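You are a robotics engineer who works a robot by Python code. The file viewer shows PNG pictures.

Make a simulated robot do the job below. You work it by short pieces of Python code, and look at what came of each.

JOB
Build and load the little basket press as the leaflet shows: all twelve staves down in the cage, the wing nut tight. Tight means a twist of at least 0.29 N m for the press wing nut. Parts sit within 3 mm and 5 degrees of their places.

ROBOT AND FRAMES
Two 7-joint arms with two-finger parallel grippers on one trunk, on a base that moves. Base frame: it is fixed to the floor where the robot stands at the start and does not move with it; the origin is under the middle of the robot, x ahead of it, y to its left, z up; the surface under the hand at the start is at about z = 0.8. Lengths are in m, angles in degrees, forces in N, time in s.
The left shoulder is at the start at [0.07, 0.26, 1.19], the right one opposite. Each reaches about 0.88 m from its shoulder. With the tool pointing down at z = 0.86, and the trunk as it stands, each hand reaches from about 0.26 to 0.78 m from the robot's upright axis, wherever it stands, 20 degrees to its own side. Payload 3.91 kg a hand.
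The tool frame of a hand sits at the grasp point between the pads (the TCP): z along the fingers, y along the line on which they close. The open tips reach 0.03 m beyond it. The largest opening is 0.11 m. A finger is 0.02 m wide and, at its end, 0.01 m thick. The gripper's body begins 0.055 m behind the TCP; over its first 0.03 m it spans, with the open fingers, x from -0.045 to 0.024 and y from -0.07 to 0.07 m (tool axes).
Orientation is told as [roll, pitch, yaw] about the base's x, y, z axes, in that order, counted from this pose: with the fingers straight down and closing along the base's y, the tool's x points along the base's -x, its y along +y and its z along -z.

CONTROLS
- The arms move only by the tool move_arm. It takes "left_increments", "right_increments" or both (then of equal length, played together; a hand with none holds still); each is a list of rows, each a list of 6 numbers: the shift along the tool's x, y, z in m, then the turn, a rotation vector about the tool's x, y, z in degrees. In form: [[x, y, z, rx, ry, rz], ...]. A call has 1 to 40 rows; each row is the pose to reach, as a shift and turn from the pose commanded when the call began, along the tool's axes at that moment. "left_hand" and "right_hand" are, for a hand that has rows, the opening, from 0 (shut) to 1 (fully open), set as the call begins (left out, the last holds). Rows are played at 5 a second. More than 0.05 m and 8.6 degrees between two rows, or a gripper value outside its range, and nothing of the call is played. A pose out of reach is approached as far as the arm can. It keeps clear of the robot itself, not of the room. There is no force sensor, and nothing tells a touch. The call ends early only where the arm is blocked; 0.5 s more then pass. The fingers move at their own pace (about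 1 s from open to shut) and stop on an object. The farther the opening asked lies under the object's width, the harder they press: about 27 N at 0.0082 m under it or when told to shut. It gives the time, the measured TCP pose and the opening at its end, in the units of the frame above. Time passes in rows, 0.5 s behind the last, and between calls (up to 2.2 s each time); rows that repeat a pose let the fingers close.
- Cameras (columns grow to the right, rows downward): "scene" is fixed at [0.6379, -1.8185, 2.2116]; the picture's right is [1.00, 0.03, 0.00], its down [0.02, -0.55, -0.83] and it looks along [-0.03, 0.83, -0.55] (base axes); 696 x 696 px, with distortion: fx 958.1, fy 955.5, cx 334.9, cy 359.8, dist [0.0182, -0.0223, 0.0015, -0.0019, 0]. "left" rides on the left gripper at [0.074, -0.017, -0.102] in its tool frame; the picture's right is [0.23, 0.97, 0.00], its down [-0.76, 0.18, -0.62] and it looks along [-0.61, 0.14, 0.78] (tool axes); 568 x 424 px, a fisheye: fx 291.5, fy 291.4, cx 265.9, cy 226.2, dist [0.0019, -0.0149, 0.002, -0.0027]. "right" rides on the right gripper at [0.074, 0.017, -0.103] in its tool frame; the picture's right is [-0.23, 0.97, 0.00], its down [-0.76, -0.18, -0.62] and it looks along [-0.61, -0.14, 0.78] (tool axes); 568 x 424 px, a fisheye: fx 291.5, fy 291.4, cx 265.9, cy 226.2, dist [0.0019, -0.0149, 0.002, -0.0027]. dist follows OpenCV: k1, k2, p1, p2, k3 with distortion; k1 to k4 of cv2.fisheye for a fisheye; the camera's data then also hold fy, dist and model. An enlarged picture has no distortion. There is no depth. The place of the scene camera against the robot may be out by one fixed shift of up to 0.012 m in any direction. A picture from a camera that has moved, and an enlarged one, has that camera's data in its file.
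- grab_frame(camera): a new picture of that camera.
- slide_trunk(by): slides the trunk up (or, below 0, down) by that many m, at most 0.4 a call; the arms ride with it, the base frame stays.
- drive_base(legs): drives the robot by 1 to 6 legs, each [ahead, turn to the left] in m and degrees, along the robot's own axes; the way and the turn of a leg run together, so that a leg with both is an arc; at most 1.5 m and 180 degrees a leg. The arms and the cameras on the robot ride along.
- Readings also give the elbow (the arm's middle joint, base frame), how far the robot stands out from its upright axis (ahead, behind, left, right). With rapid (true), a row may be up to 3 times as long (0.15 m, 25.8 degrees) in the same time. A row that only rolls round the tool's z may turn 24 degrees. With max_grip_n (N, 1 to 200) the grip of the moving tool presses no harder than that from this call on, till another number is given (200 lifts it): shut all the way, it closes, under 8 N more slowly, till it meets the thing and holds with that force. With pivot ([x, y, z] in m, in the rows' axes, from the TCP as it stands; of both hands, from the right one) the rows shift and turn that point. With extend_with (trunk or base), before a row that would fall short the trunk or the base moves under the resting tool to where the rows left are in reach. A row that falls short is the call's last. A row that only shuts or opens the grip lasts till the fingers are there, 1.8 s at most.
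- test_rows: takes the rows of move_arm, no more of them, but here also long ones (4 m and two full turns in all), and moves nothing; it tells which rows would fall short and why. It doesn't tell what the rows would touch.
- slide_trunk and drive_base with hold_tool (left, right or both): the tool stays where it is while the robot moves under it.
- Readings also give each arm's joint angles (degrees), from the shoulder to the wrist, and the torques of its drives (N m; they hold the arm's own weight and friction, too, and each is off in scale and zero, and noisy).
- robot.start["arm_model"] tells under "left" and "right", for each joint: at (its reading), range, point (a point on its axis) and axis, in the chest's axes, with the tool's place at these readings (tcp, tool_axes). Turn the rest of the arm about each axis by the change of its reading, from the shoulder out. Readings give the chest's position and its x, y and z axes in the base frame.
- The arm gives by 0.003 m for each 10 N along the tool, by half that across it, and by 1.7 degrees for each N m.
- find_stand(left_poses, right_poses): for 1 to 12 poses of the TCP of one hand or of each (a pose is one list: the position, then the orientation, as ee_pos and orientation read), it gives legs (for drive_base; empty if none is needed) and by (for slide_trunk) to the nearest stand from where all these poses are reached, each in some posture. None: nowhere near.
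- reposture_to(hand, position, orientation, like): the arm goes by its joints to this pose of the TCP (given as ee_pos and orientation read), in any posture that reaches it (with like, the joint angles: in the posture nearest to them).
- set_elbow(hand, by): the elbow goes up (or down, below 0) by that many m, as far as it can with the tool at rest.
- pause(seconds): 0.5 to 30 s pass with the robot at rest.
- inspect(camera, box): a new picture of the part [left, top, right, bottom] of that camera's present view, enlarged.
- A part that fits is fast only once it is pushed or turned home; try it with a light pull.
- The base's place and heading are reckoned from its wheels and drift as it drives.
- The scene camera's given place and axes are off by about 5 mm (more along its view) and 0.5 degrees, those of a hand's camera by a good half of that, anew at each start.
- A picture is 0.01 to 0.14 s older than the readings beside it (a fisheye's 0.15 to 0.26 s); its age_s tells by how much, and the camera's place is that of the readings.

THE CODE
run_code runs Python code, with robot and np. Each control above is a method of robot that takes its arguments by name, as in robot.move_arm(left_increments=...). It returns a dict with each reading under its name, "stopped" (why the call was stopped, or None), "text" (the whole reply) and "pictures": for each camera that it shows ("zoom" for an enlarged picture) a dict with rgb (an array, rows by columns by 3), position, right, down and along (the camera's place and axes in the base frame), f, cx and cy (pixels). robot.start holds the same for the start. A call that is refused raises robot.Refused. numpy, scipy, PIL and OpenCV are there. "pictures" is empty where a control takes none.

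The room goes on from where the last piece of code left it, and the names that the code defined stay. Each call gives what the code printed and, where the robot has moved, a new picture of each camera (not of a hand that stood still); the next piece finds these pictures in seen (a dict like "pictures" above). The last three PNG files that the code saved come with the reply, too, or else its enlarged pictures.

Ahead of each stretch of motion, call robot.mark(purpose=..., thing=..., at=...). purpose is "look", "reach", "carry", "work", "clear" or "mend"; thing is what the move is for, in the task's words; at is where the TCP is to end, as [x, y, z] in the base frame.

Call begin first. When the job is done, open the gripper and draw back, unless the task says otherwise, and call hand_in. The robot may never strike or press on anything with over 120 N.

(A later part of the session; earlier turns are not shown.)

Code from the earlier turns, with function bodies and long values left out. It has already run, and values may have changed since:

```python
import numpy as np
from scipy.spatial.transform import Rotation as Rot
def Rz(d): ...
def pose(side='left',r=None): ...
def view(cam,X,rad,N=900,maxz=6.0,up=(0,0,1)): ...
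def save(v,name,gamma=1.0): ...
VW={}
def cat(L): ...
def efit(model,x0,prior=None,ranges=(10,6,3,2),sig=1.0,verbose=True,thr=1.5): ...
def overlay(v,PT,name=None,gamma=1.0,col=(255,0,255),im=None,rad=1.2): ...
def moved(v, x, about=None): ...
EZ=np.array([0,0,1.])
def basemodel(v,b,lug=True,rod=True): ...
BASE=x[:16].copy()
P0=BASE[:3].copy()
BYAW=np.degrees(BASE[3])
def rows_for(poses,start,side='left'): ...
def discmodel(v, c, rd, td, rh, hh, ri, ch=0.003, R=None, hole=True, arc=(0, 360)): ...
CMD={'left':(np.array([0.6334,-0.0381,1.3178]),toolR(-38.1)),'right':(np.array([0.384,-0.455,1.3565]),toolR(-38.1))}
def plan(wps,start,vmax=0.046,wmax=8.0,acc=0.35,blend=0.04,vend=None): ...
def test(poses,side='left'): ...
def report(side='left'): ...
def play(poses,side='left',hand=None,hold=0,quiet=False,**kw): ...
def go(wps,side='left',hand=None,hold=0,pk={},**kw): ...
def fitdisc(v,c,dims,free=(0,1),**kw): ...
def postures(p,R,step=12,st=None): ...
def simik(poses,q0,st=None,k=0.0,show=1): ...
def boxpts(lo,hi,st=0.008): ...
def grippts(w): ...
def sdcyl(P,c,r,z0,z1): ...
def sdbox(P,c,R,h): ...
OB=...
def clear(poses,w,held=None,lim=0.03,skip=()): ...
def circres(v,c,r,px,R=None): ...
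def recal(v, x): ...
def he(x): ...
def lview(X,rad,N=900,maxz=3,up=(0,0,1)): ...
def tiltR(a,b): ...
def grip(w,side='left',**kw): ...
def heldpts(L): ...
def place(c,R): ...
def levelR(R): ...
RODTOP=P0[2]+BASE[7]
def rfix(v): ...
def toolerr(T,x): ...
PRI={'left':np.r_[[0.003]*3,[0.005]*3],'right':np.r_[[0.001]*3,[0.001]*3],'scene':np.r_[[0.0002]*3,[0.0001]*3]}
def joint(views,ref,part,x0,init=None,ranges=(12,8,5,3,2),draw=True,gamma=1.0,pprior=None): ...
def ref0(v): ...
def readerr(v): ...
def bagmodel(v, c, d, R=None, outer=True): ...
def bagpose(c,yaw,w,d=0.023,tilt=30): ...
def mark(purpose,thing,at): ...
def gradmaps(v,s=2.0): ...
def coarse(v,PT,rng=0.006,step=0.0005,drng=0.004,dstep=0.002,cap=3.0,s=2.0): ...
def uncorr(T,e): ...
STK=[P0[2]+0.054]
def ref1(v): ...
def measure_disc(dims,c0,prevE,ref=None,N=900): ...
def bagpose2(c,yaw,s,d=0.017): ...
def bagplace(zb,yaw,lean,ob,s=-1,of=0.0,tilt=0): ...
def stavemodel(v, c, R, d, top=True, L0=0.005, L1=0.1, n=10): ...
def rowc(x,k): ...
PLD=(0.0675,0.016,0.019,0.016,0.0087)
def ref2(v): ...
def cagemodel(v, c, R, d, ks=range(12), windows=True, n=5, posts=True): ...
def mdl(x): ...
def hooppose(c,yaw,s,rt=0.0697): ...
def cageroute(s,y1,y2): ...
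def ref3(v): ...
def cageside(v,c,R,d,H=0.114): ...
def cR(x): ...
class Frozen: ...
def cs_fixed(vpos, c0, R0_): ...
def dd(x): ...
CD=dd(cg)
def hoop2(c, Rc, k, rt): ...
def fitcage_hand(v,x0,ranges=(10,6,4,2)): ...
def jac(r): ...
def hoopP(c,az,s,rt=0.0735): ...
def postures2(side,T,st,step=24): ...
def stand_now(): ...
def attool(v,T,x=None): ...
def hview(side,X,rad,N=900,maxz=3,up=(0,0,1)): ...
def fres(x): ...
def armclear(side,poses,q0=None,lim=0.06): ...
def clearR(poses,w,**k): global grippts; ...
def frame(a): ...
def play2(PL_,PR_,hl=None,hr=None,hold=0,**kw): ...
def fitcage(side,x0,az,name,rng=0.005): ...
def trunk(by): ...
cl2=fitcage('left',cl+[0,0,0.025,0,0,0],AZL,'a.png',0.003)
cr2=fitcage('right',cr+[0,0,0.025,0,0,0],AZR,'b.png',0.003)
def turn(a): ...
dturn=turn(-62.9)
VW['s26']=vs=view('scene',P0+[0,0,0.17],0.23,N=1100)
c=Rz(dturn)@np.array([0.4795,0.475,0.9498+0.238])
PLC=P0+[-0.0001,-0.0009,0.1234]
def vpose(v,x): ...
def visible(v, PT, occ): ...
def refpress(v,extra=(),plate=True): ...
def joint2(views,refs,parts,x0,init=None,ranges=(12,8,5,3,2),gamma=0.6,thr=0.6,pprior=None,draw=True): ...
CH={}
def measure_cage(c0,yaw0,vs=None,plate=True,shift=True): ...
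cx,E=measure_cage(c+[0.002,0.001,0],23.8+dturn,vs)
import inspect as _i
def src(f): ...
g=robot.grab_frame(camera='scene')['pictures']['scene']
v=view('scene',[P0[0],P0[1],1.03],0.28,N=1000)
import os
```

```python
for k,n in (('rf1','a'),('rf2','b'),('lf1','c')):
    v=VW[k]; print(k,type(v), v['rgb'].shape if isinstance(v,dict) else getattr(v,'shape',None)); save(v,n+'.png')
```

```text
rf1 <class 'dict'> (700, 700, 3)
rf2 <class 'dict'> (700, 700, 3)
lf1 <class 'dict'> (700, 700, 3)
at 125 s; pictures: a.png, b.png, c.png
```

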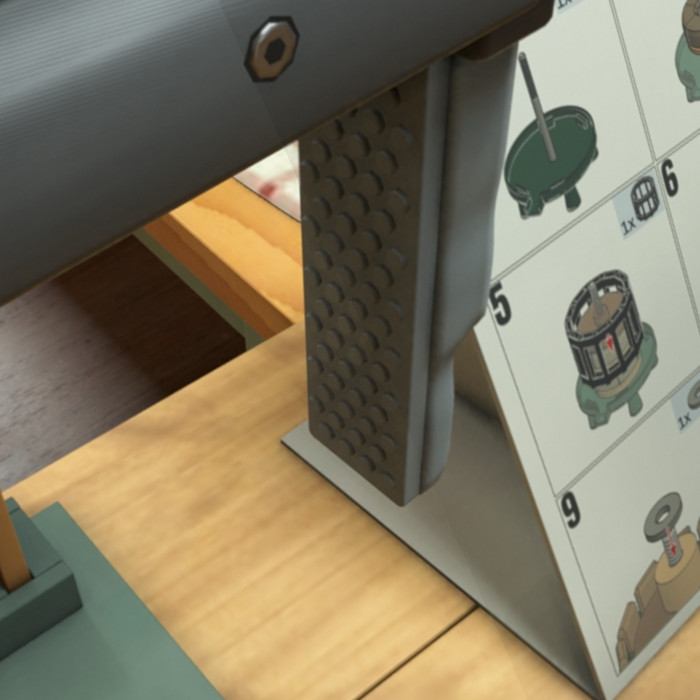

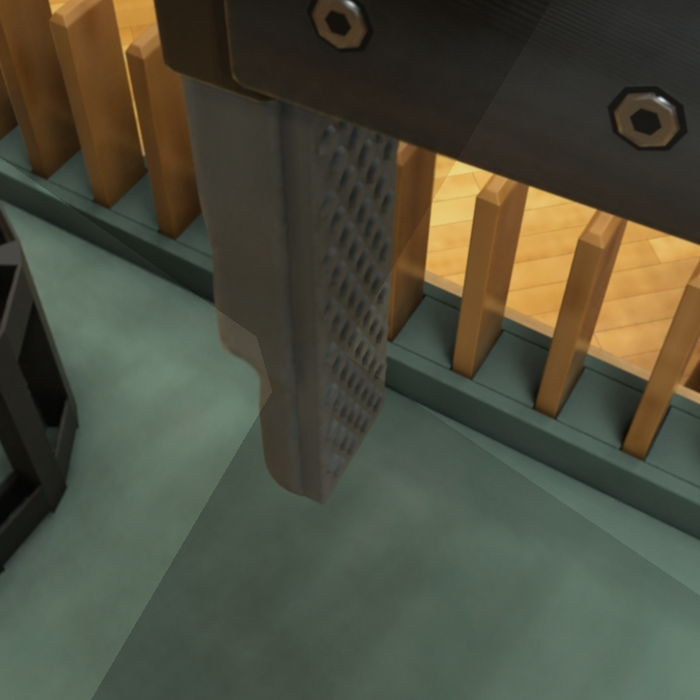

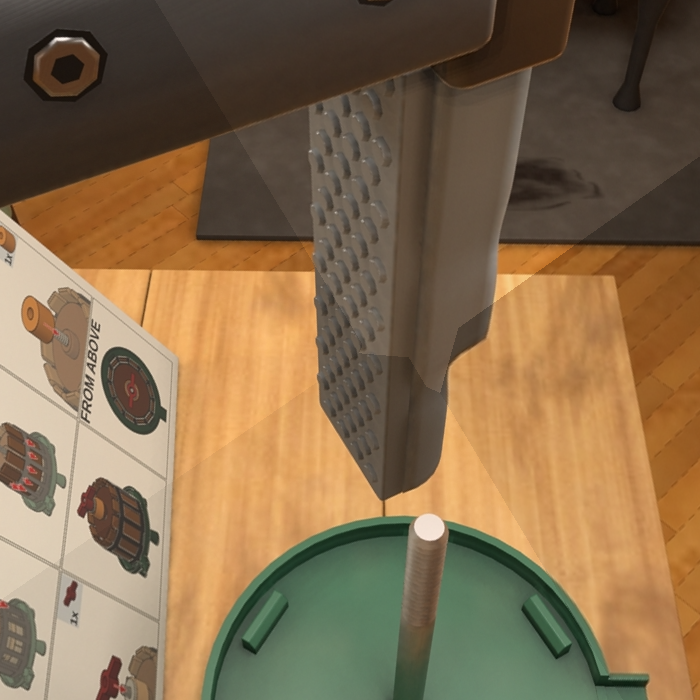

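```python
OB.pop('cage',None)
STK[0]=P0[2]+0.124
def rigid2(c,wps,**pk):
    """c: cage top centre (CMD frame); wps list of (centre, R delta[,v]); returns pose lists of both hands"""
    path=plan(wps,(np.array(c),np.eye(3)),**pk); out=[]
    for s in ('left','right'):
        p,R=CMD[s]; out.append([(q+D@(p-c),D@R) for q,D in path])
    return out
c=cx[:3].copy()
Rd=Rz(4.25)@cR([0,cx[4],cx[5]]).T
tgt=np.array([P0[0],P0[1],P0[2]+0.114+0.133])
print(c,tgt, np.degrees(Rot.from_matrix(Rd).as_rotvec()))
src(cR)
PL_,PR_=rigid2(c,[(np.array([P0[0],P0[1],c[2]-0.035]),Rd,0.025),(tgt,Rd,0.02)],blend=0.02)
print(len(PL_))
print(robot.test_rows(left_increments=rows_for(PL_,CMD['left']),right_increments=rows_for(PR_,CMD['right']))['text'])
# down to the seat
dn=lambda P,d:[(P[-1][0]-EZ*d*s,P[-1][1]) for s in np.linspace(0.1,1,10)]
PL2=PL_+dn(PL_,0.133); PR2=PR_+dn(PR_,0.133)
print(robot.test_rows(left_increments=rows_for(PL2,CMD['left']),right_increments=rows_for(PR2,CMD['right']))['text'])
clear(PL2,0.02,lim=0.06); clearR(PR2,0.02,lim=0.06); armclear('left',PL2,lim=0.1); armclear('right',PR2,lim=0.1)
```

```text
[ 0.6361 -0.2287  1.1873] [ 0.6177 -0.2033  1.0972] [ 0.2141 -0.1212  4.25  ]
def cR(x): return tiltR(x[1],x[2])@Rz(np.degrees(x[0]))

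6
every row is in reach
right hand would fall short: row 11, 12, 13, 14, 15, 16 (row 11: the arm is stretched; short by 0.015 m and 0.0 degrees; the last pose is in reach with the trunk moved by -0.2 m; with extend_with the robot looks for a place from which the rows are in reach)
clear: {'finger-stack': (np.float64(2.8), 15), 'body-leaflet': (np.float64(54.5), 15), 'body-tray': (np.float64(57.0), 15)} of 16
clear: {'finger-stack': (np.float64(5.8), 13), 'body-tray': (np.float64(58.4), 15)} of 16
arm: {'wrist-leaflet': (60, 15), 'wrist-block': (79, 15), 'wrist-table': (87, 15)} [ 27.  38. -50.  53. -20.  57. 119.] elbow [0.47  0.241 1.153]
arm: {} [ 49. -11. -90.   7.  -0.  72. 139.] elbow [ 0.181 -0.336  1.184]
at 125 s; pictures: scene
```

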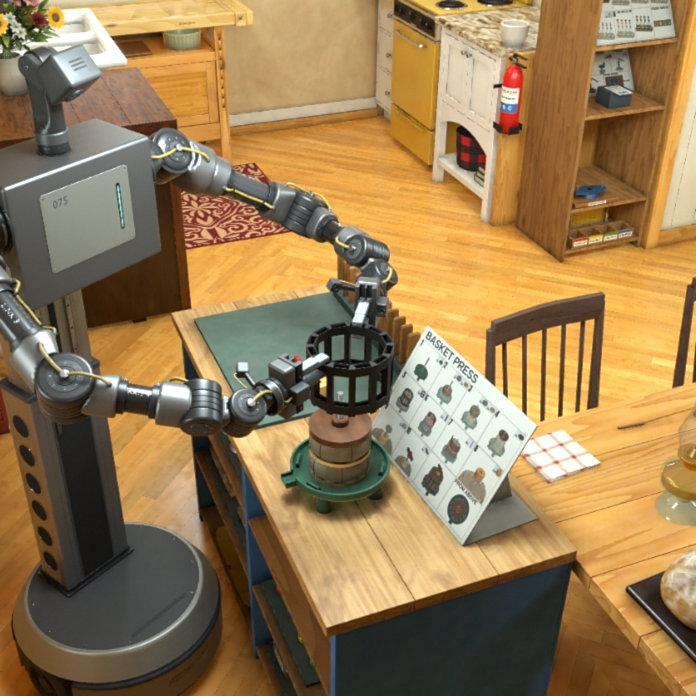

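```python
armclear('left',PL_,lim=0.1); armclear('right',PR_,lim=0.1)
PL_,PR_=rigid2(c,[(np.array([P0[0],P0[1],c[2]-0.015]),Rd,0.012)])
print(len(PL_))
mark('carry','cage',PL_[-1][0]-EZ*0.208)
play2(PL_,PR_)
trunk(-0.075)
cx,E=measure_cage(np.array([P0[0],P0[1],c[2]-0.09]),np.degrees(cx[3])+4.25)
```

```text
arm: {} [ 21.  50. -36.  84. -21.  39. 132.] elbow [0.474 0.317 1.192]
arm: {} [ 57.   2. -82.  41. -12.  52. 138.] elbow [ 0.162 -0.433  1.222]
4
t 126.7 stopped None pos [ 0.6268 -0.1028  1.1649] err mm [0.2 1.  0. ] rot [0.17 0.02 0.1 ] w 0.0201
   q [20.6, 55.3, -30.4, 95.5, -21.5, 31.8, 140.1] tau [14.31, 14.77, 9.21, 6.5, 2.57, 1.29, -0.32] chest [0.0023, -0.0006, 1.4212]
t 126.7 stopped None pos [ 0.5538 -0.2837  1.1638] err mm [-1.1  1.3 -1.3] rot [-0.12  0.18 -0.5 ] w 0.0197
   q [60.7, 9.4, -77.6, 59.4, -15.5, 39.9, 142.7] tau [27.86, -3.59, 11.13, 5.59, 2.75, 1.99, 0.35] chest [0.0023, -0.0006, 1.4212]
t 128.3 stopped None pos [ 0.6247 -0.1041  1.0916] err mm [-1.9 -0.3  1.7] rot [ 0.27  0.01 -0.1 ] w 0.02
   q [21.1, 55.6, -30.9, 95.6, -21.3, 31.9, 140.3] tau [15.17, 14.92, 9.35, 5.72, 2.7, 1.38, -0.31] chest [0.0018, 0.0003, 1.3462]
t 128.3 stopped None pos [ 0.5537 -0.2829  1.0892] err mm [-1.2  2.1 -0.9] rot [-0.04  0.12 -0.3 ] w 0.0197
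   q [61.6, 9.8, -80.6, 59.7, -11.7, 40.3, 145.6] tau [27.02, -4.31, 10.48, 5.11, 2.95, 1.78, 0.21] chest [0.0018, 0.0003, 1.3462]
fit ['233/239 0.31', '344/436 0.76', '89/214 0.84', '113/152 0.76', '71/176 1.10', '153/196 0.50']
top-P0 [ -1.7305  -0.1174 249.5992] bottom-P0 [ -1.9639  -0.1549 135.5994] yaw err 0.02716654148366615 tilt [-0.0189  0.1173] sd [0.0594 0.1313 0.0985 0.7114 0.5075 0.5615]
[[ -0.0069  -0.1384   0.0357  -0.0011   0.0066   0.0029]
 [  1.3871  -0.2482  -0.0843  21.5705  14.8501  -3.4641]
 [  0.5103   1.2096   0.249  -14.4411  26.1363  -6.9236]]
at 128 s; pictures: scene, right, left, a.png, b.png, c.png
```

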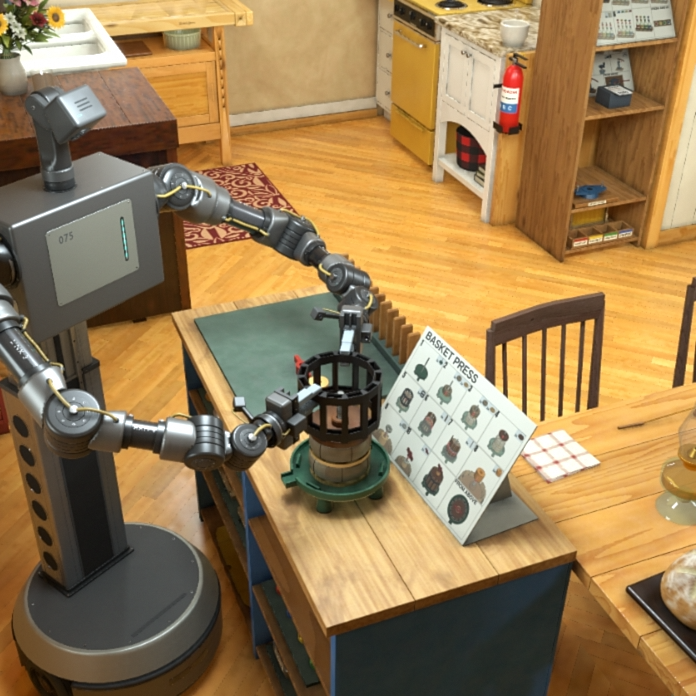

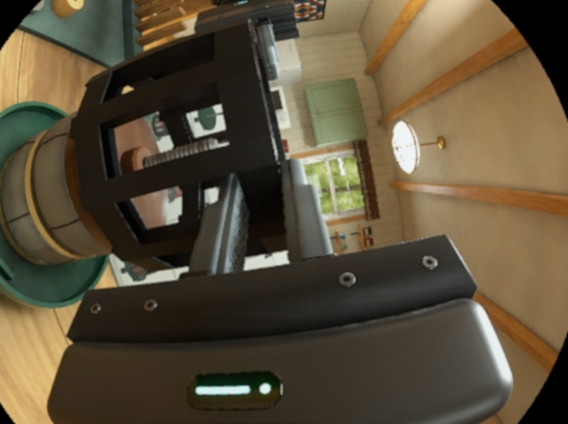

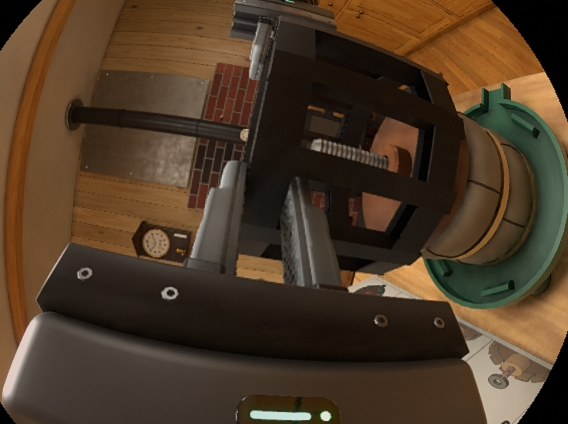

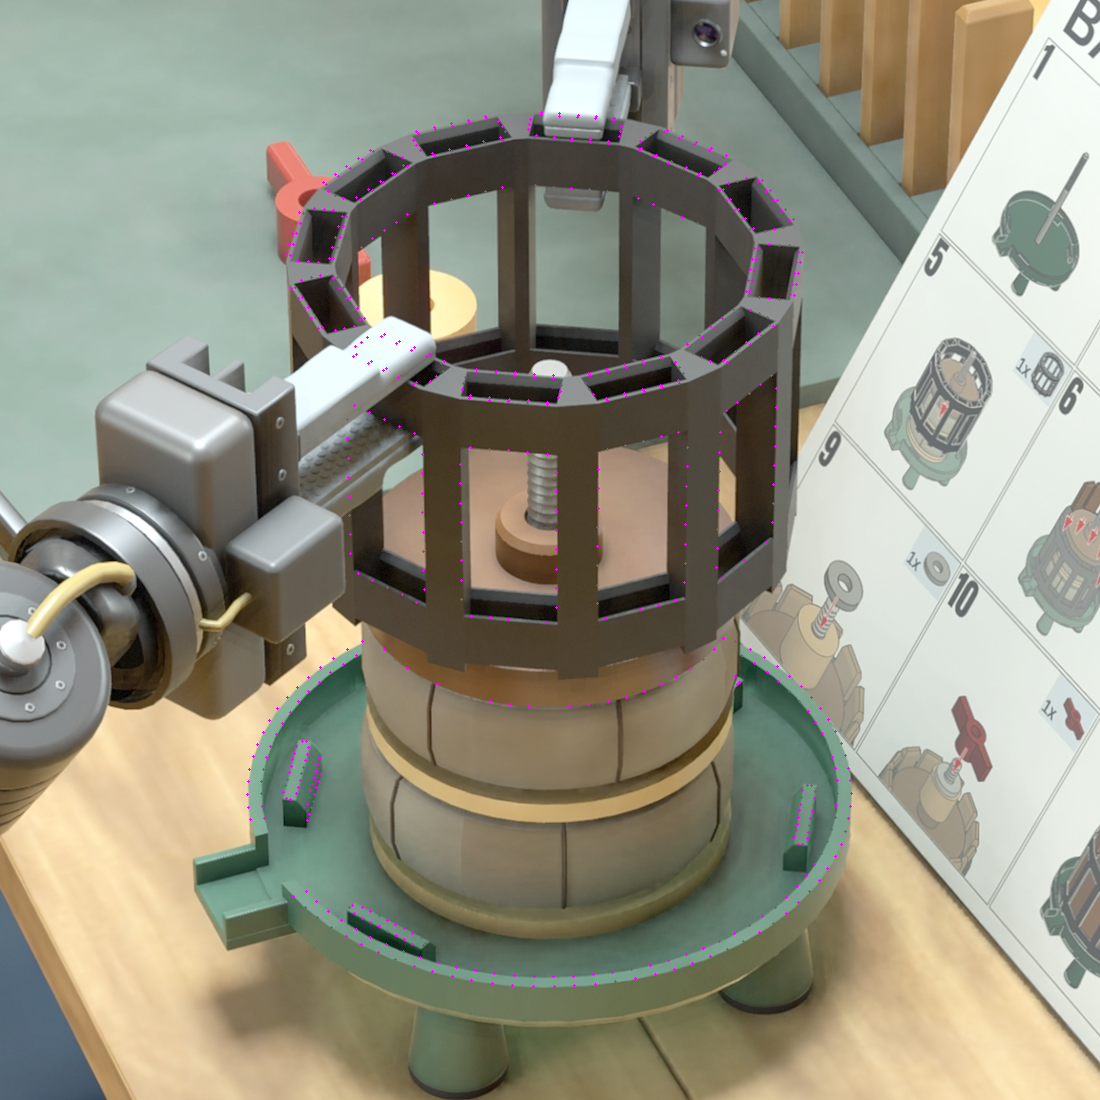

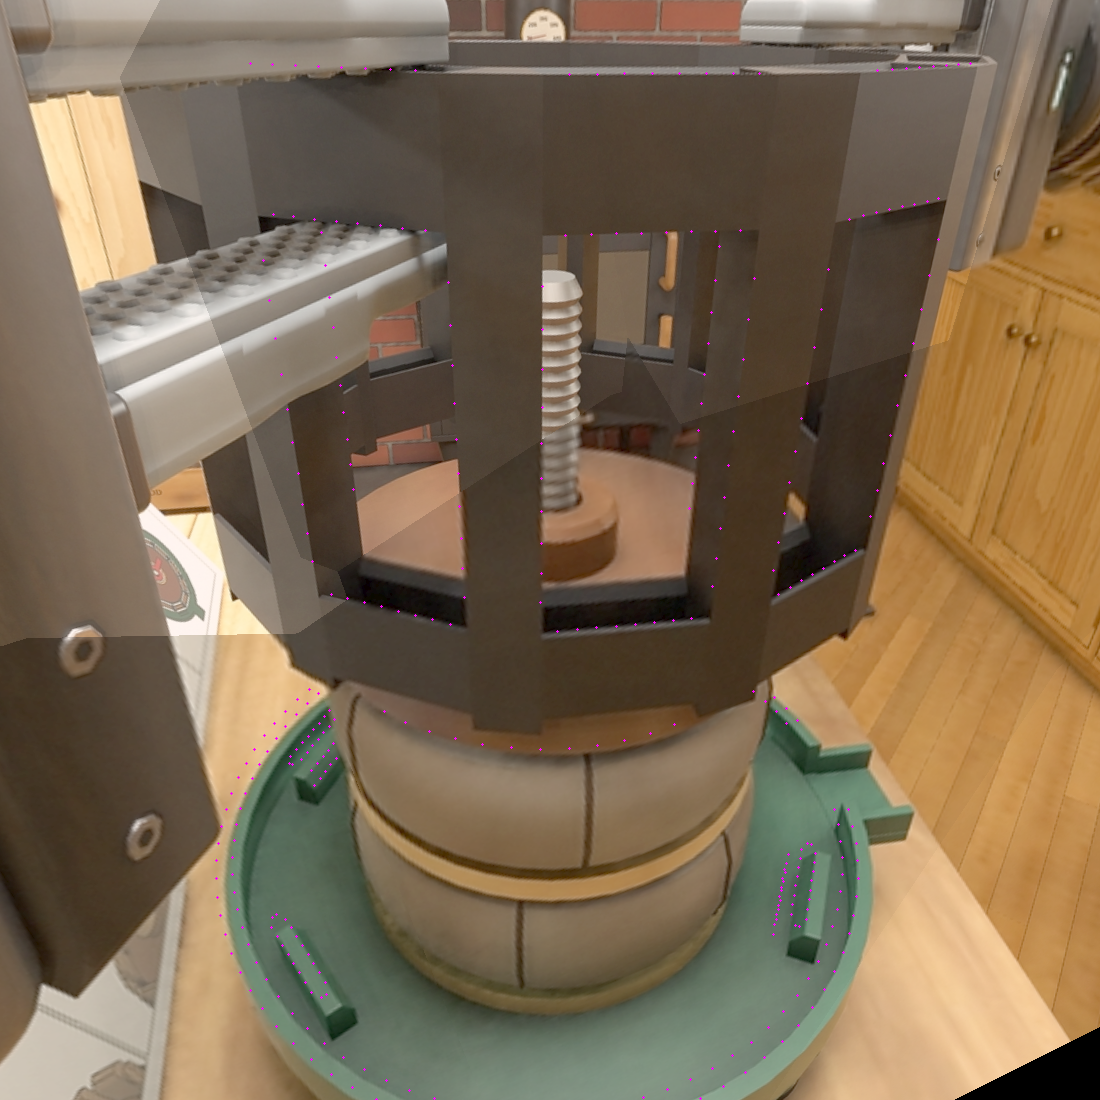

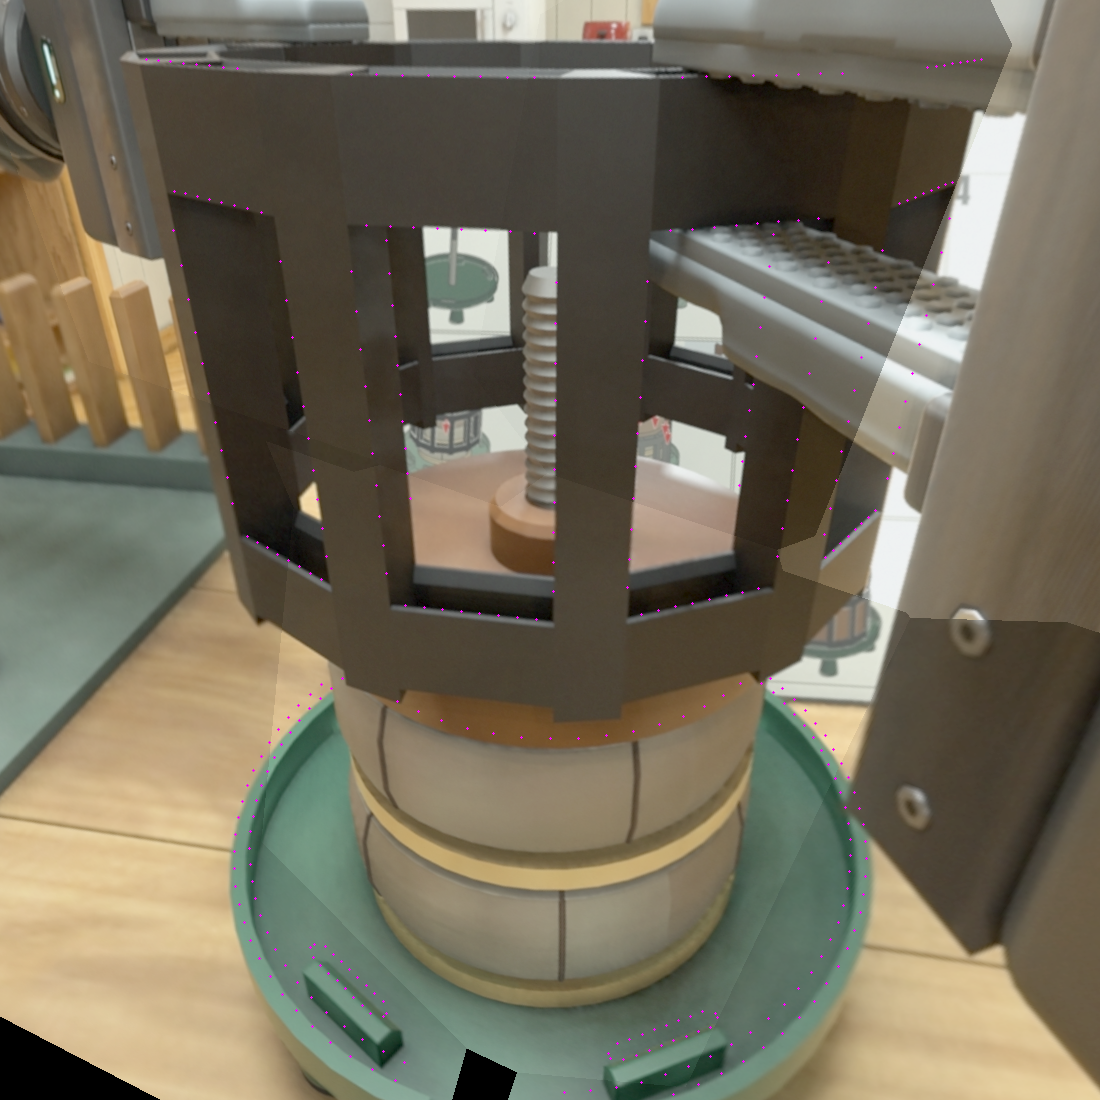

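```python
print(PRI, CH)
def cage_views(c0):
    vs=view('scene',[P0[0],P0[1],(P0[2]+c0[2])/2],max(0.15,(c0[2]-P0[2])/2+0.07),N=1100)
    return [vs]+[hview(s,[c0[0],c0[1],c0[2]-0.125 if c0[2]>1.02 else c0[2]-0.09],0.16,N=1100,maxz=3) for s in ('left','right')]
c0=np.array([P0[0],P0[1],P0[2]+0.247]); MV=cage_views(c0); yaw0=np.degrees(cx[3])
occ=[(c0,0.089,c0[2]-0.114,c0[2])]
for v,n in zip(MV,'abc'):
    overlay(v,cat([refpress(v,occ),cageside(v,c0,Rz(yaw0),CD)]),n+'.png',0.6)
```

```text
{'left': array([0.004, 0.004, 0.004, 0.008, 0.008, 0.008]), 'right': array([0.004, 0.004, 0.004, 0.008, 0.008, 0.008]), 'scene': array([0.0002, 0.0002, 0.0002, 0.0001, 0.0001, 0.0001])} {'left': (array([-0.0006, -0.0113,  0.1004]), array([[-0.8672, -0.498 ,  0.0027],
       [-0.0104,  0.0127, -0.9999],
       [ 0.4979, -0.8671, -0.0162]])), 'right': (array([0.0005, 0.0111, 0.1003]), array([[-1.    ,  0.0068,  0.0039],
       [ 0.004 ,  0.0148,  0.9999],
       [ 0.0067,  0.9999, -0.0148]]))}
at 128 s; pictures: a.png, b.png, c.png
```

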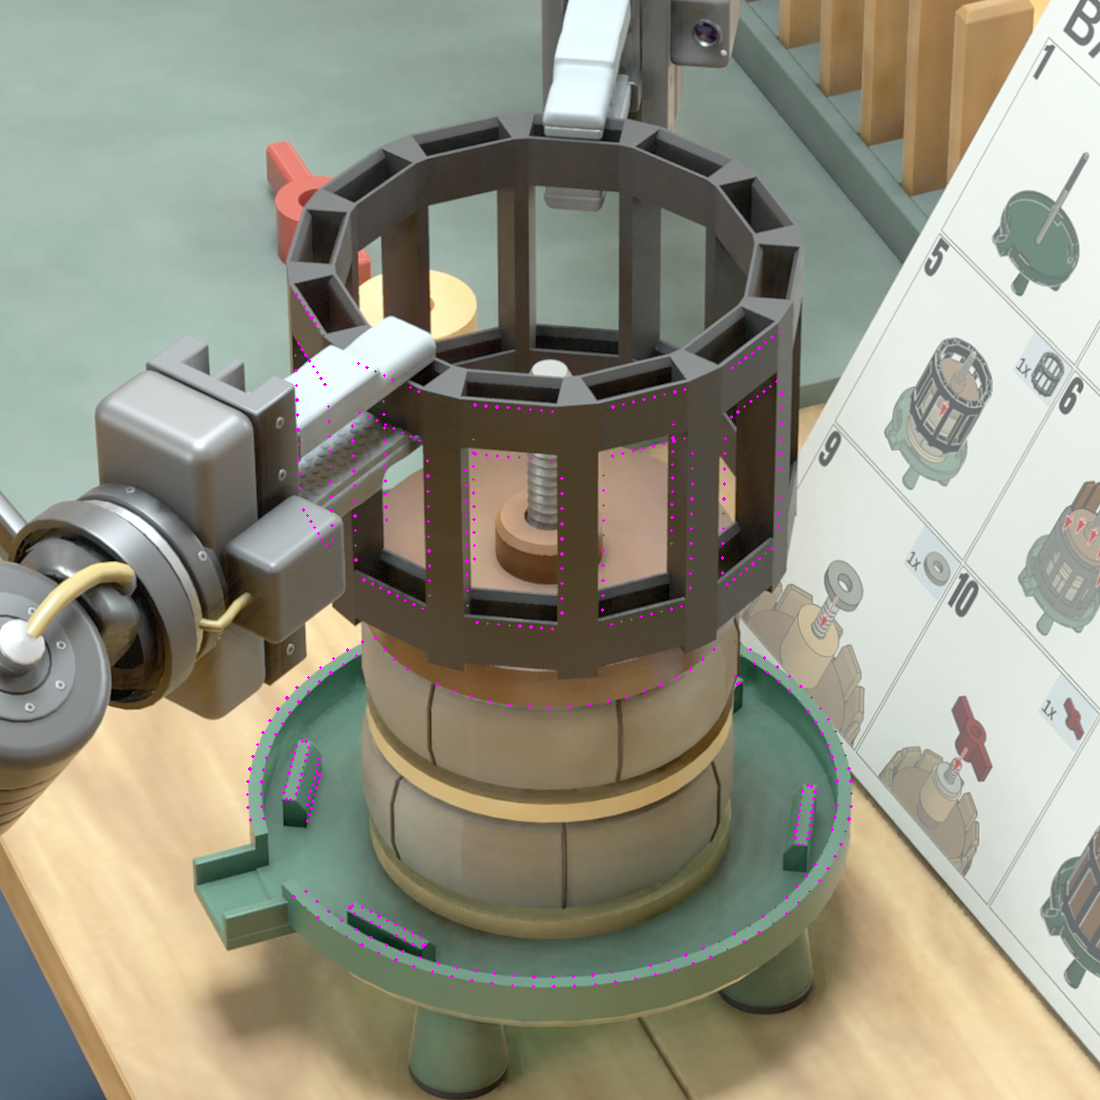

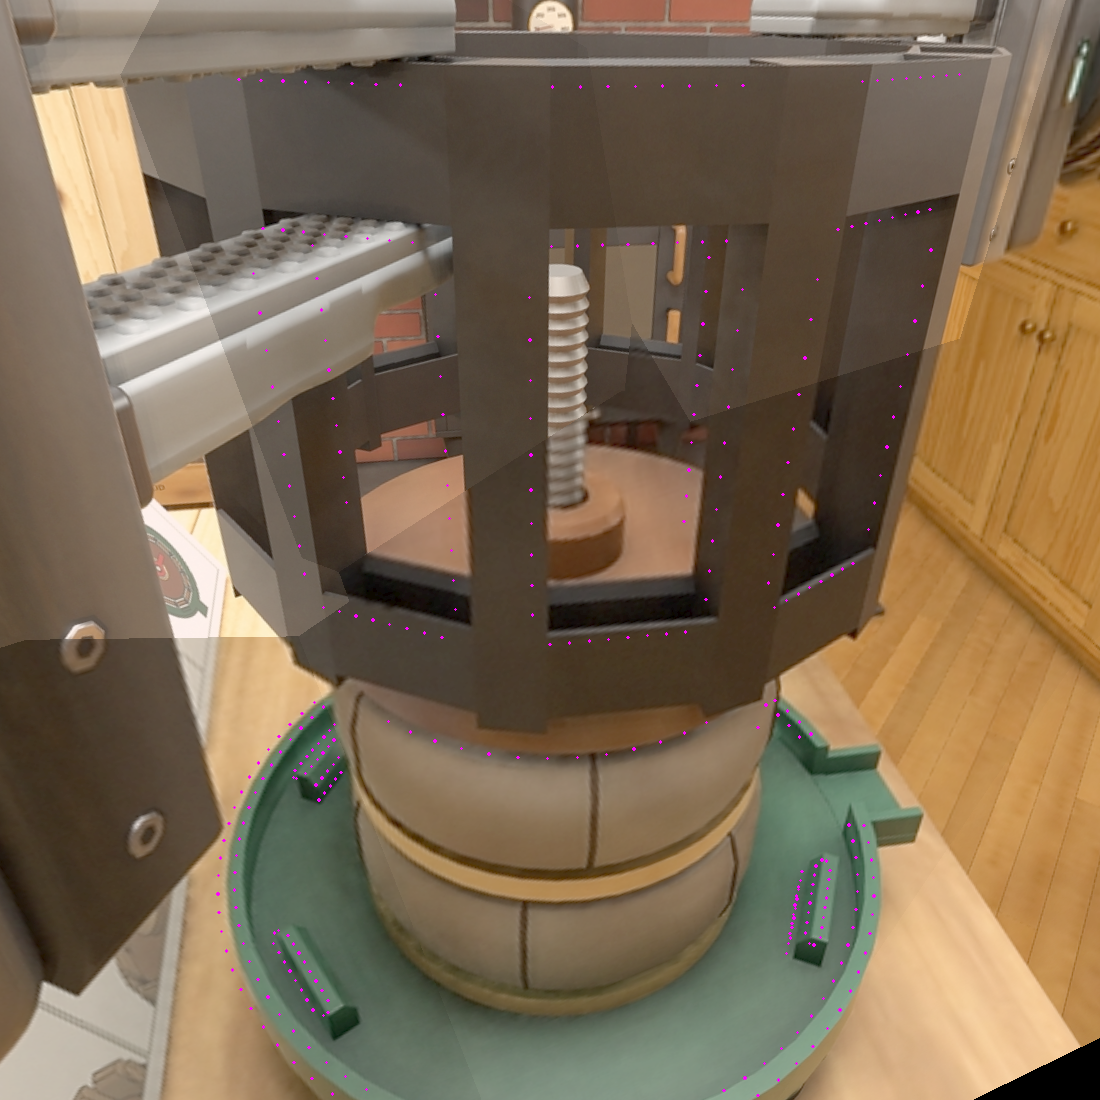

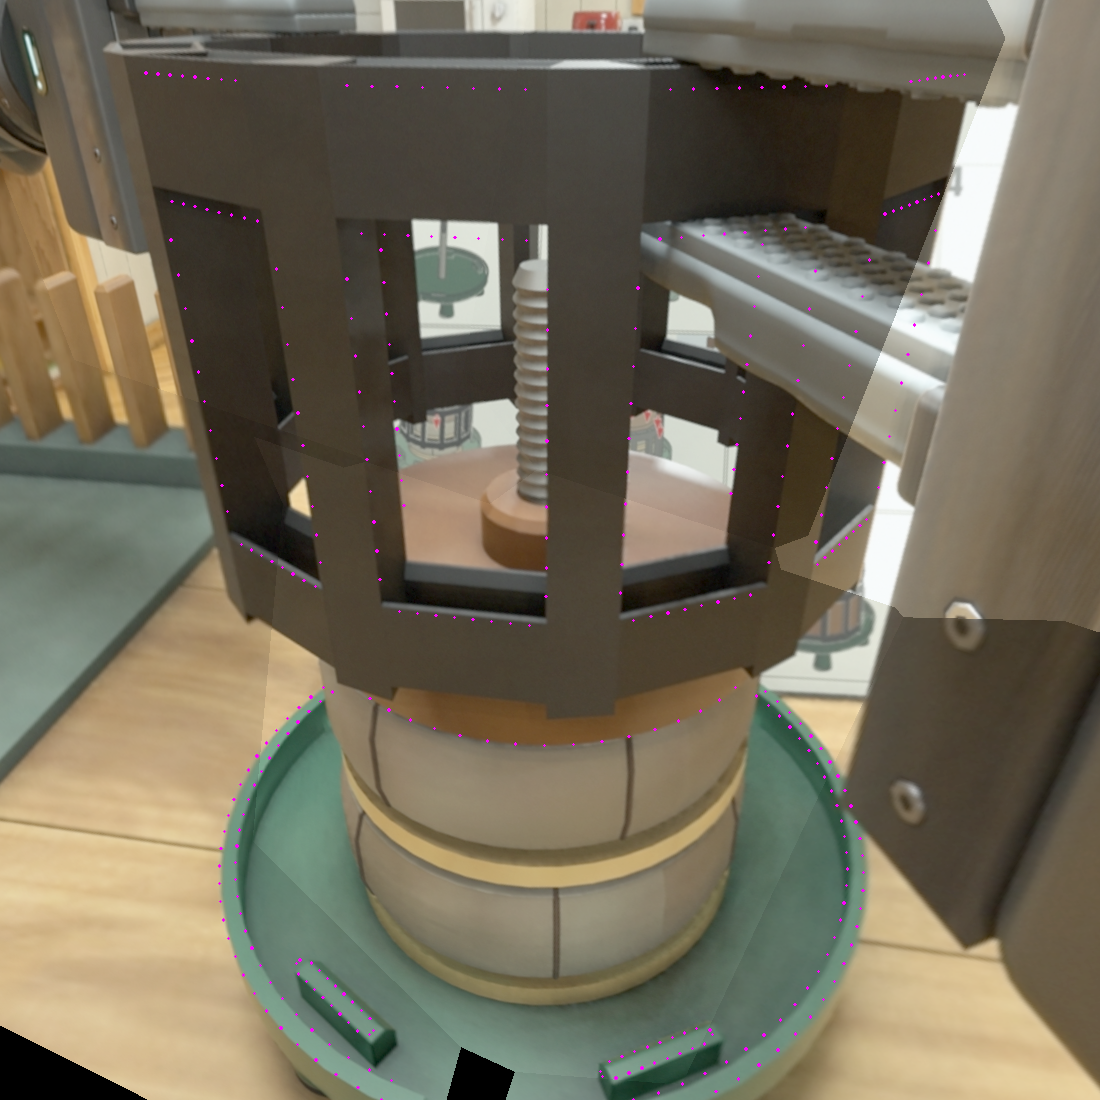

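```python
def fit_cage(MV,c0,yaw0,plate=True,E0=None):
    c0=np.array(c0); Rc=Rz(yaw0); occ=[(c0,0.089,c0[2]-0.114,c0[2])]; vs=MV[0]
    refs=[refpress(vs,occ,plate)]; init=[np.zeros(6)]; Fs=cs_fixed(vs['position'],c0,Rc); parts=[lambda x:Fs(x[:3],cR(x[3:6]),CD,f=cagemodel)]
    X=[]
    for i,v in enumerate(MV[1:]):
        rf=refpress(v,occ,plate)
        _,_,e=joint2([v],[rf],[None],np.zeros(0),None if E0 is None else [E0[i+1]],ranges=(14,10,6,4,3),draw=False)
        w=vpose(v,e[0]); Fh=cs_fixed(w['position'],c0,Rc)
        x,sd=efit(lambda x:[(w,Fh(x[:3],cR(x[3:6]),CD))],np.r_[c0,np.radians(yaw0),0,0],ranges=(24,18,12,8,5,3),thr=0.6,prior=lambda x:np.r_[(x[:3]-c0)/0.004,(x[3:]-[np.radians(yaw0),0,0])/0.01])
        print(v['cam'],'tool err',e[0]*1000,'cage',(x[:3]-P0)*1000,(np.degrees(x[3])-BYAW+15)%30-15,np.degrees(x[4:6])); X.append(x)
        refs.append(rf); init.append(e[0]); parts.append(lambda x,Fh=Fh:Fh(x[:3],cR(x[3:6]),CD))
    x,sd,E=joint2(MV,refs,parts,np.mean(X,0),init,ranges=(10,6,4,3,2))
    Rc=cR(x[3:6]); bot=x[:3]-Rc[:,2]*0.114
    print('top-P0',(x[:3]-P0)*1000,'bottom-P0',(bot-P0)*1000,'yaw err',(np.degrees(x[3])-BYAW+15)%30-15,'tilt',np.degrees(x[4:6]),'sd',sd*1000); print(E*1000); return x,E
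cx,E=fit_cage(MV,c0+[-0.0015,0,0.002],yaw0)
```

```text
fit ['179/216 0.36']
fit ['156/196 0.59']
left tool err [ 2.3071  1.039  -0.6009  2.0522 -0.823  -4.9341] cage [ -0.9668   0.7188 250.1231] -0.3727076671974885 [-0.8773 -0.1929]
fit ['158/177 0.26']
fit ['158/196 0.56']
right tool err [  0.3186   1.3354  -1.3008   3.0643   3.5446 -11.6928] cage [ -1.6667  -0.4605 250.6708] -0.2288434545553173 [ 0.9923 -1.0518]
fit ['231/239 0.28', '356/436 0.56', '174/216 0.41', '137/196 0.44', '158/177 0.39', '131/196 0.49']
top-P0 [ -1.4509   0.1669 249.4553] bottom-P0 [ -0.88     0.1849 135.4567] yaw err -0.3228048383781186 tilt [ 0.009  -0.2869] sd [0.0544 0.0906 0.065  0.5741 0.4428 0.4594]
[[  0.0634  -0.2201   0.1367   0.0053   0.0378  -0.0224]
 [  1.7744   1.0643  -0.7759   1.6207  -2.9985  -4.5845]
 [ -0.3251   1.1151  -1.407    4.1675   0.6296 -12.0304]]
at 128 s; pictures: a.png, b.png, c.png
```

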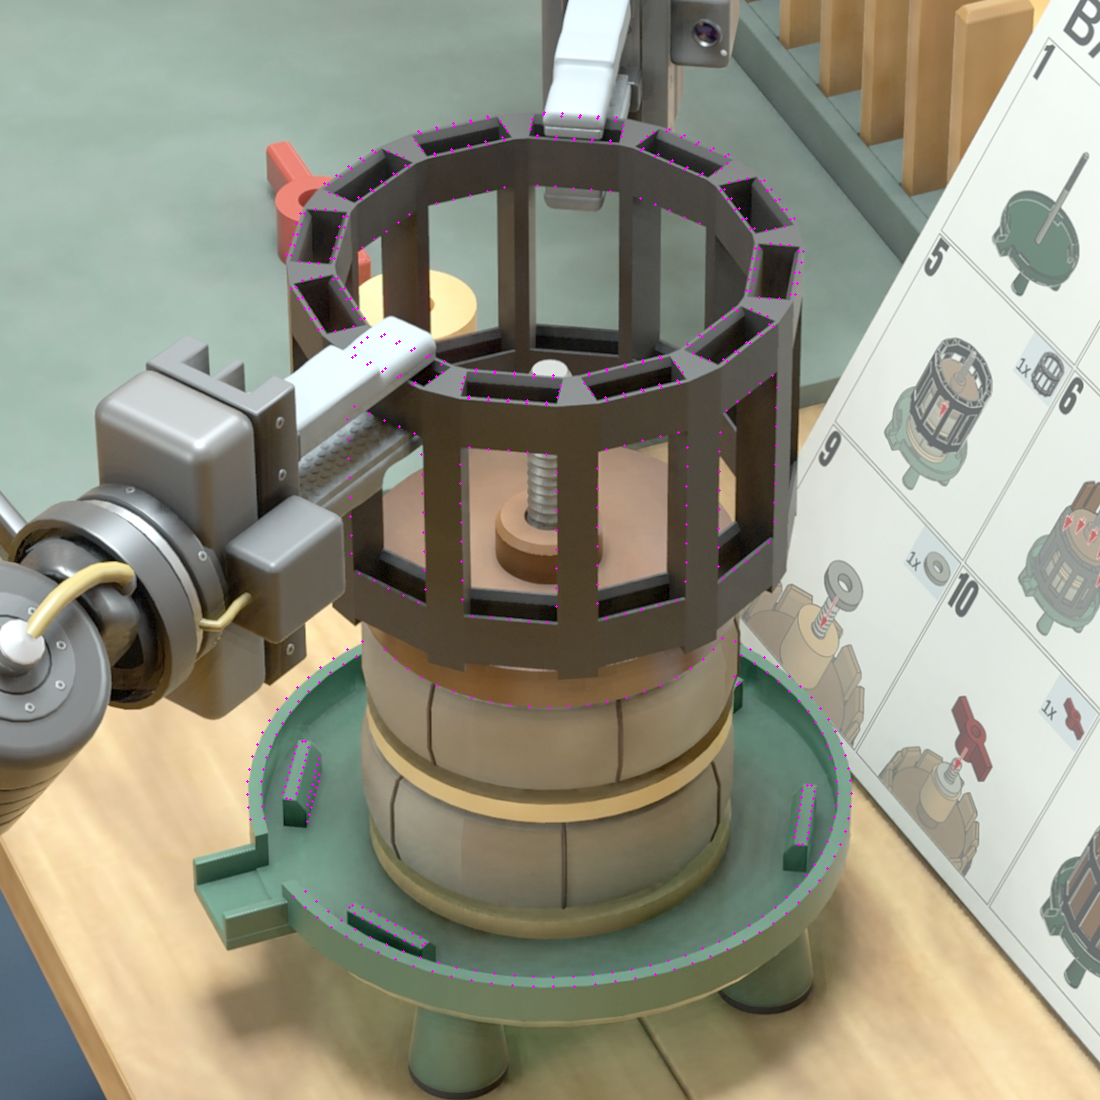

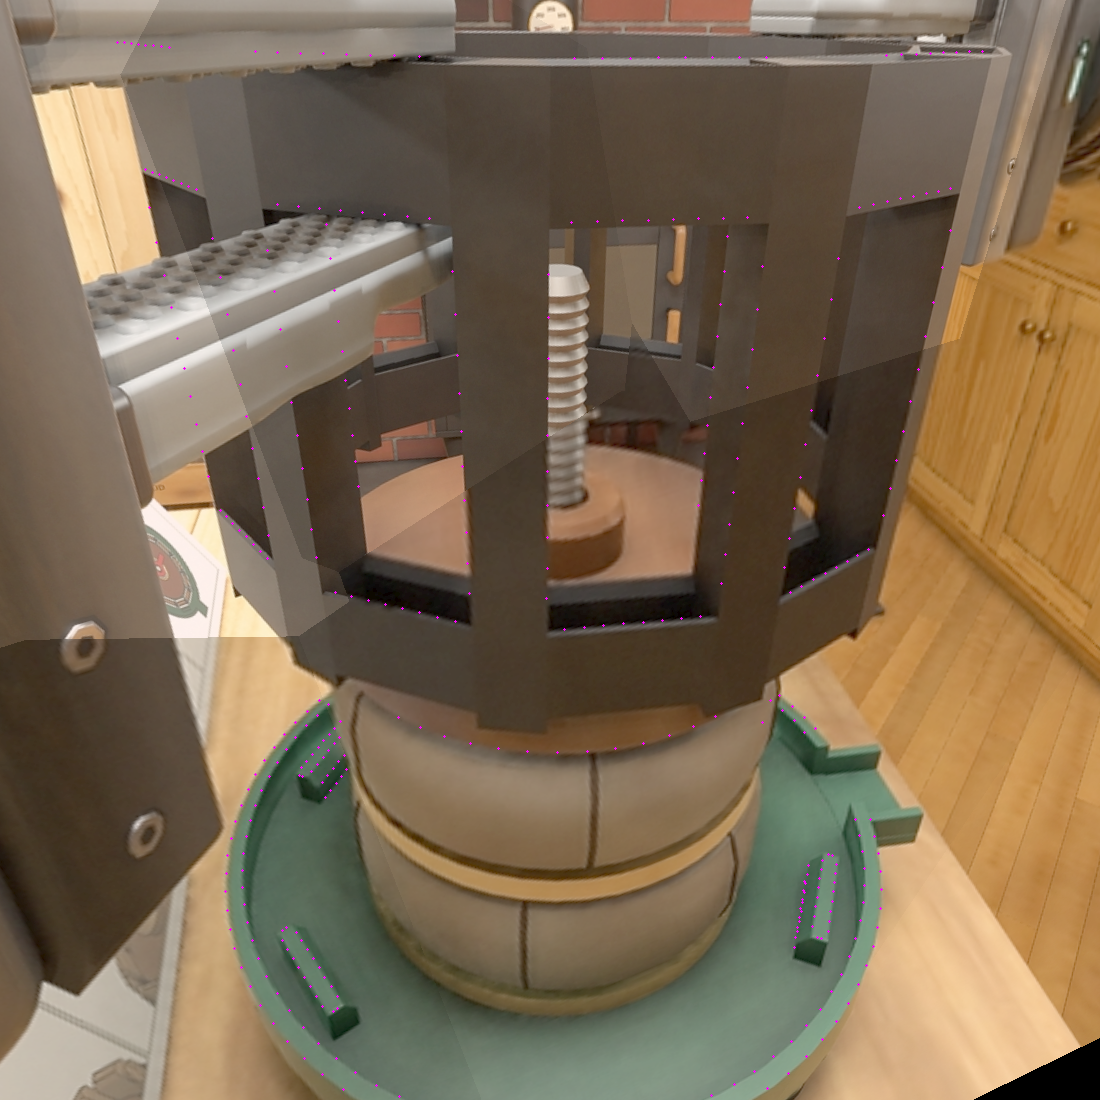

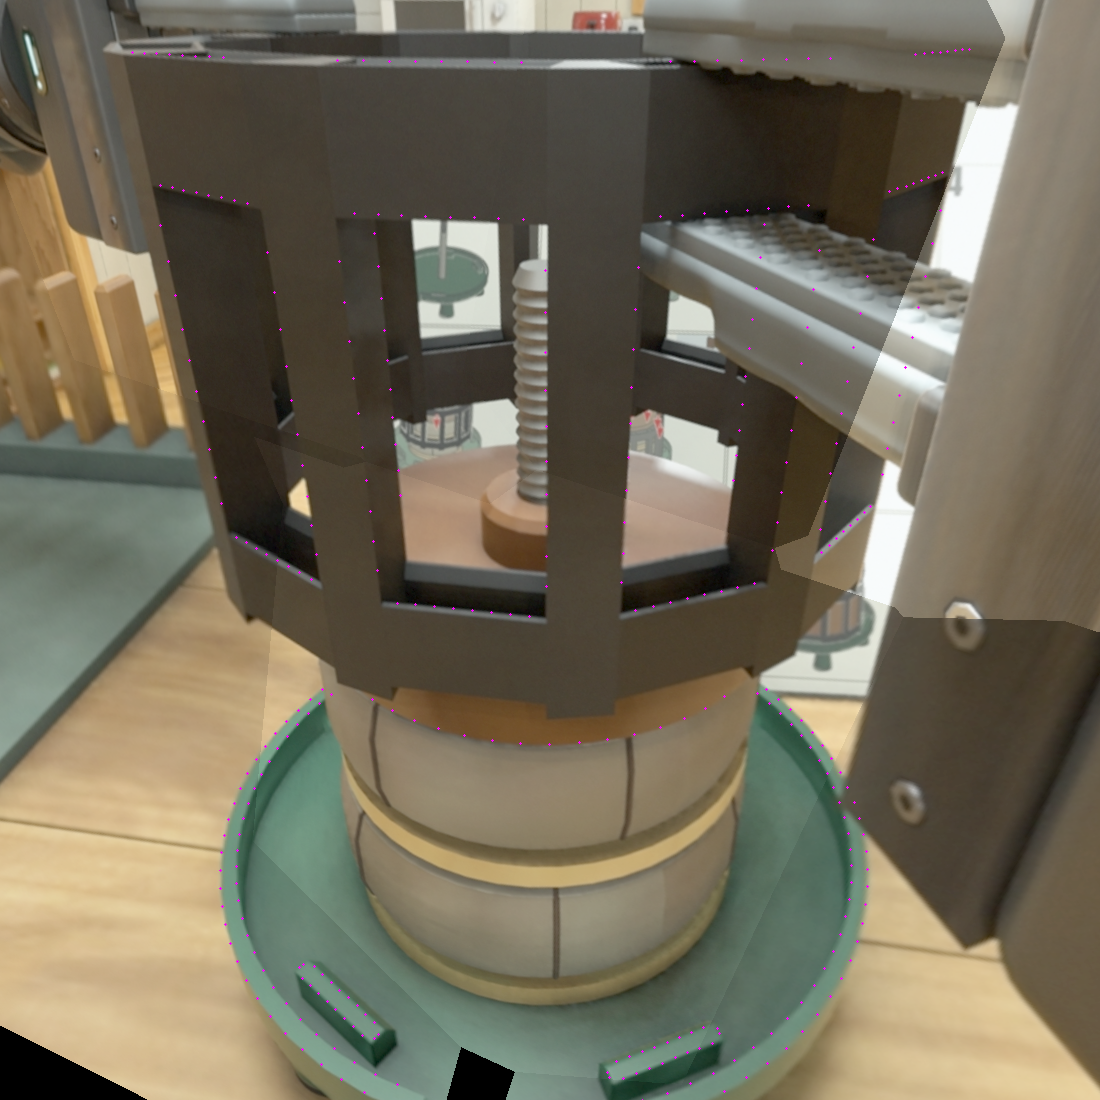

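```python
c=cx[:3].copy(); Rd=Rz(0.3)
PL_,PR_=rigid2(c,[(c+[0.0012,-0.0006,-0.005],Rd,0.006),(c+[0.0012,-0.0006,-0.026],Rd,0.008)],blend=0.002)
print(len(PL_))
play2(PL_,PR_)
ez=[pose(s)[0][2]-CMD[s][0][2] for s in ('left','right')]; print(ez)
assert max(ez)<0.003
trunk(-0.089)
c0=c+[0.0012,-0.0006,-0.115]
MV=cage_views(c0); cx,E=fit_cage(MV,c0,np.degrees(cx[3])+0.3,E0=E)
```

```text
4
t 129.4 stopped None pos [ 0.6277 -0.1048  1.0633] err mm [ 0.4 -0.4 -0.6] rot [ 0.16 -0.08 -0.5 ] w 0.02
   q [20.8, 53.7, -32.5, 91.7, -21.3, 34.2, 137.1] tau [15.63, 14.99, 9.29, 6.03, 2.49, 1.42, -0.28] chest [0.0024, -0.0012, 1.3459]
t 129.4 stopped None pos [ 0.5561 -0.286   1.0641] err mm [-0.5 -0.1  0. ] rot [-0.12  0.18 -0.3 ] w 0.0197
   q [60.4, 7.6, -81.6, 53.9, -11.4, 44.3, 143.4] tau [27.26, -4.53, 9.42, 4.95, 2.96, 1.5, 0.26] chest [0.0024, -0.0012, 1.3459]
[np.float64(-0.0005966628429217025), np.float64(3.54982456738373e-05)]
t 131.0 stopped None pos [ 0.6271 -0.105   0.9762] err mm [-0.2 -0.6  1.3] rot [ 0.07  0.03 -0.3 ] w 0.02
   q [20.7, 53.9, -33.2, 91.8, -20.3, 34.1, 137.5] tau [15.36, 14.79, 9.2, 5.9, 2.63, 1.24, -0.22] chest [0.0011, 0.0007, 1.2597]
t 131.0 stopped None pos [ 0.5548 -0.2854  0.9749] err mm [-1.8  0.5 -0.2] rot [-0.26  0.16 -0.2 ] w 0.0197
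   q [60.5, 7.5, -82.4, 53.6, -10.5, 44.6, 144.1] tau [26.96, -4.98, 9.53, 4.61, 2.78, 1.64, 0.03] chest [0.0011, 0.0007, 1.2597]
fit ['151/168 0.29']
fit ['124/152 0.41']
left tool err [ 2.1549  0.5501  0.4288 -0.0556  1.4364 -3.7304] cage [  0.2742  -0.1271 136.2573] 0.124963920653272 [-0.8667 -0.2679]
fit ['108/155 0.45']
fit ['152/196 0.42']
right tool err [ 0.6664  1.2991 -0.0422  0.434   4.1771 -6.4915] cage [ -0.0991  -0.98   136.5708] 0.05574118559610497 [ 0.853  -0.9228]
fit ['160/194 0.25', '291/436 0.81', '152/168 0.30', '98/152 0.58', '111/155 0.46', '143/196 0.78']
top-P0 [ -0.7473  -0.8121 135.4528] bottom-P0 [ 0.1487 -0.6709 21.4565] yaw err -0.4735819382538011 tilt [ 0.071  -0.4503] sd [0.0459 0.0559 0.0484 0.6092 0.4732 0.5333]
[[  0.0597  -0.0557   0.0145  -0.0127  -0.0153  -0.0149]
 [  2.2483   0.549    0.4382  -0.1602   1.1333  -5.0742]
 [ -0.4466   1.8658   0.0026   0.1366   1.2871 -15.9468]]
at 131 s; pictures: scene, right, left, a.png, b.png, c.png
```

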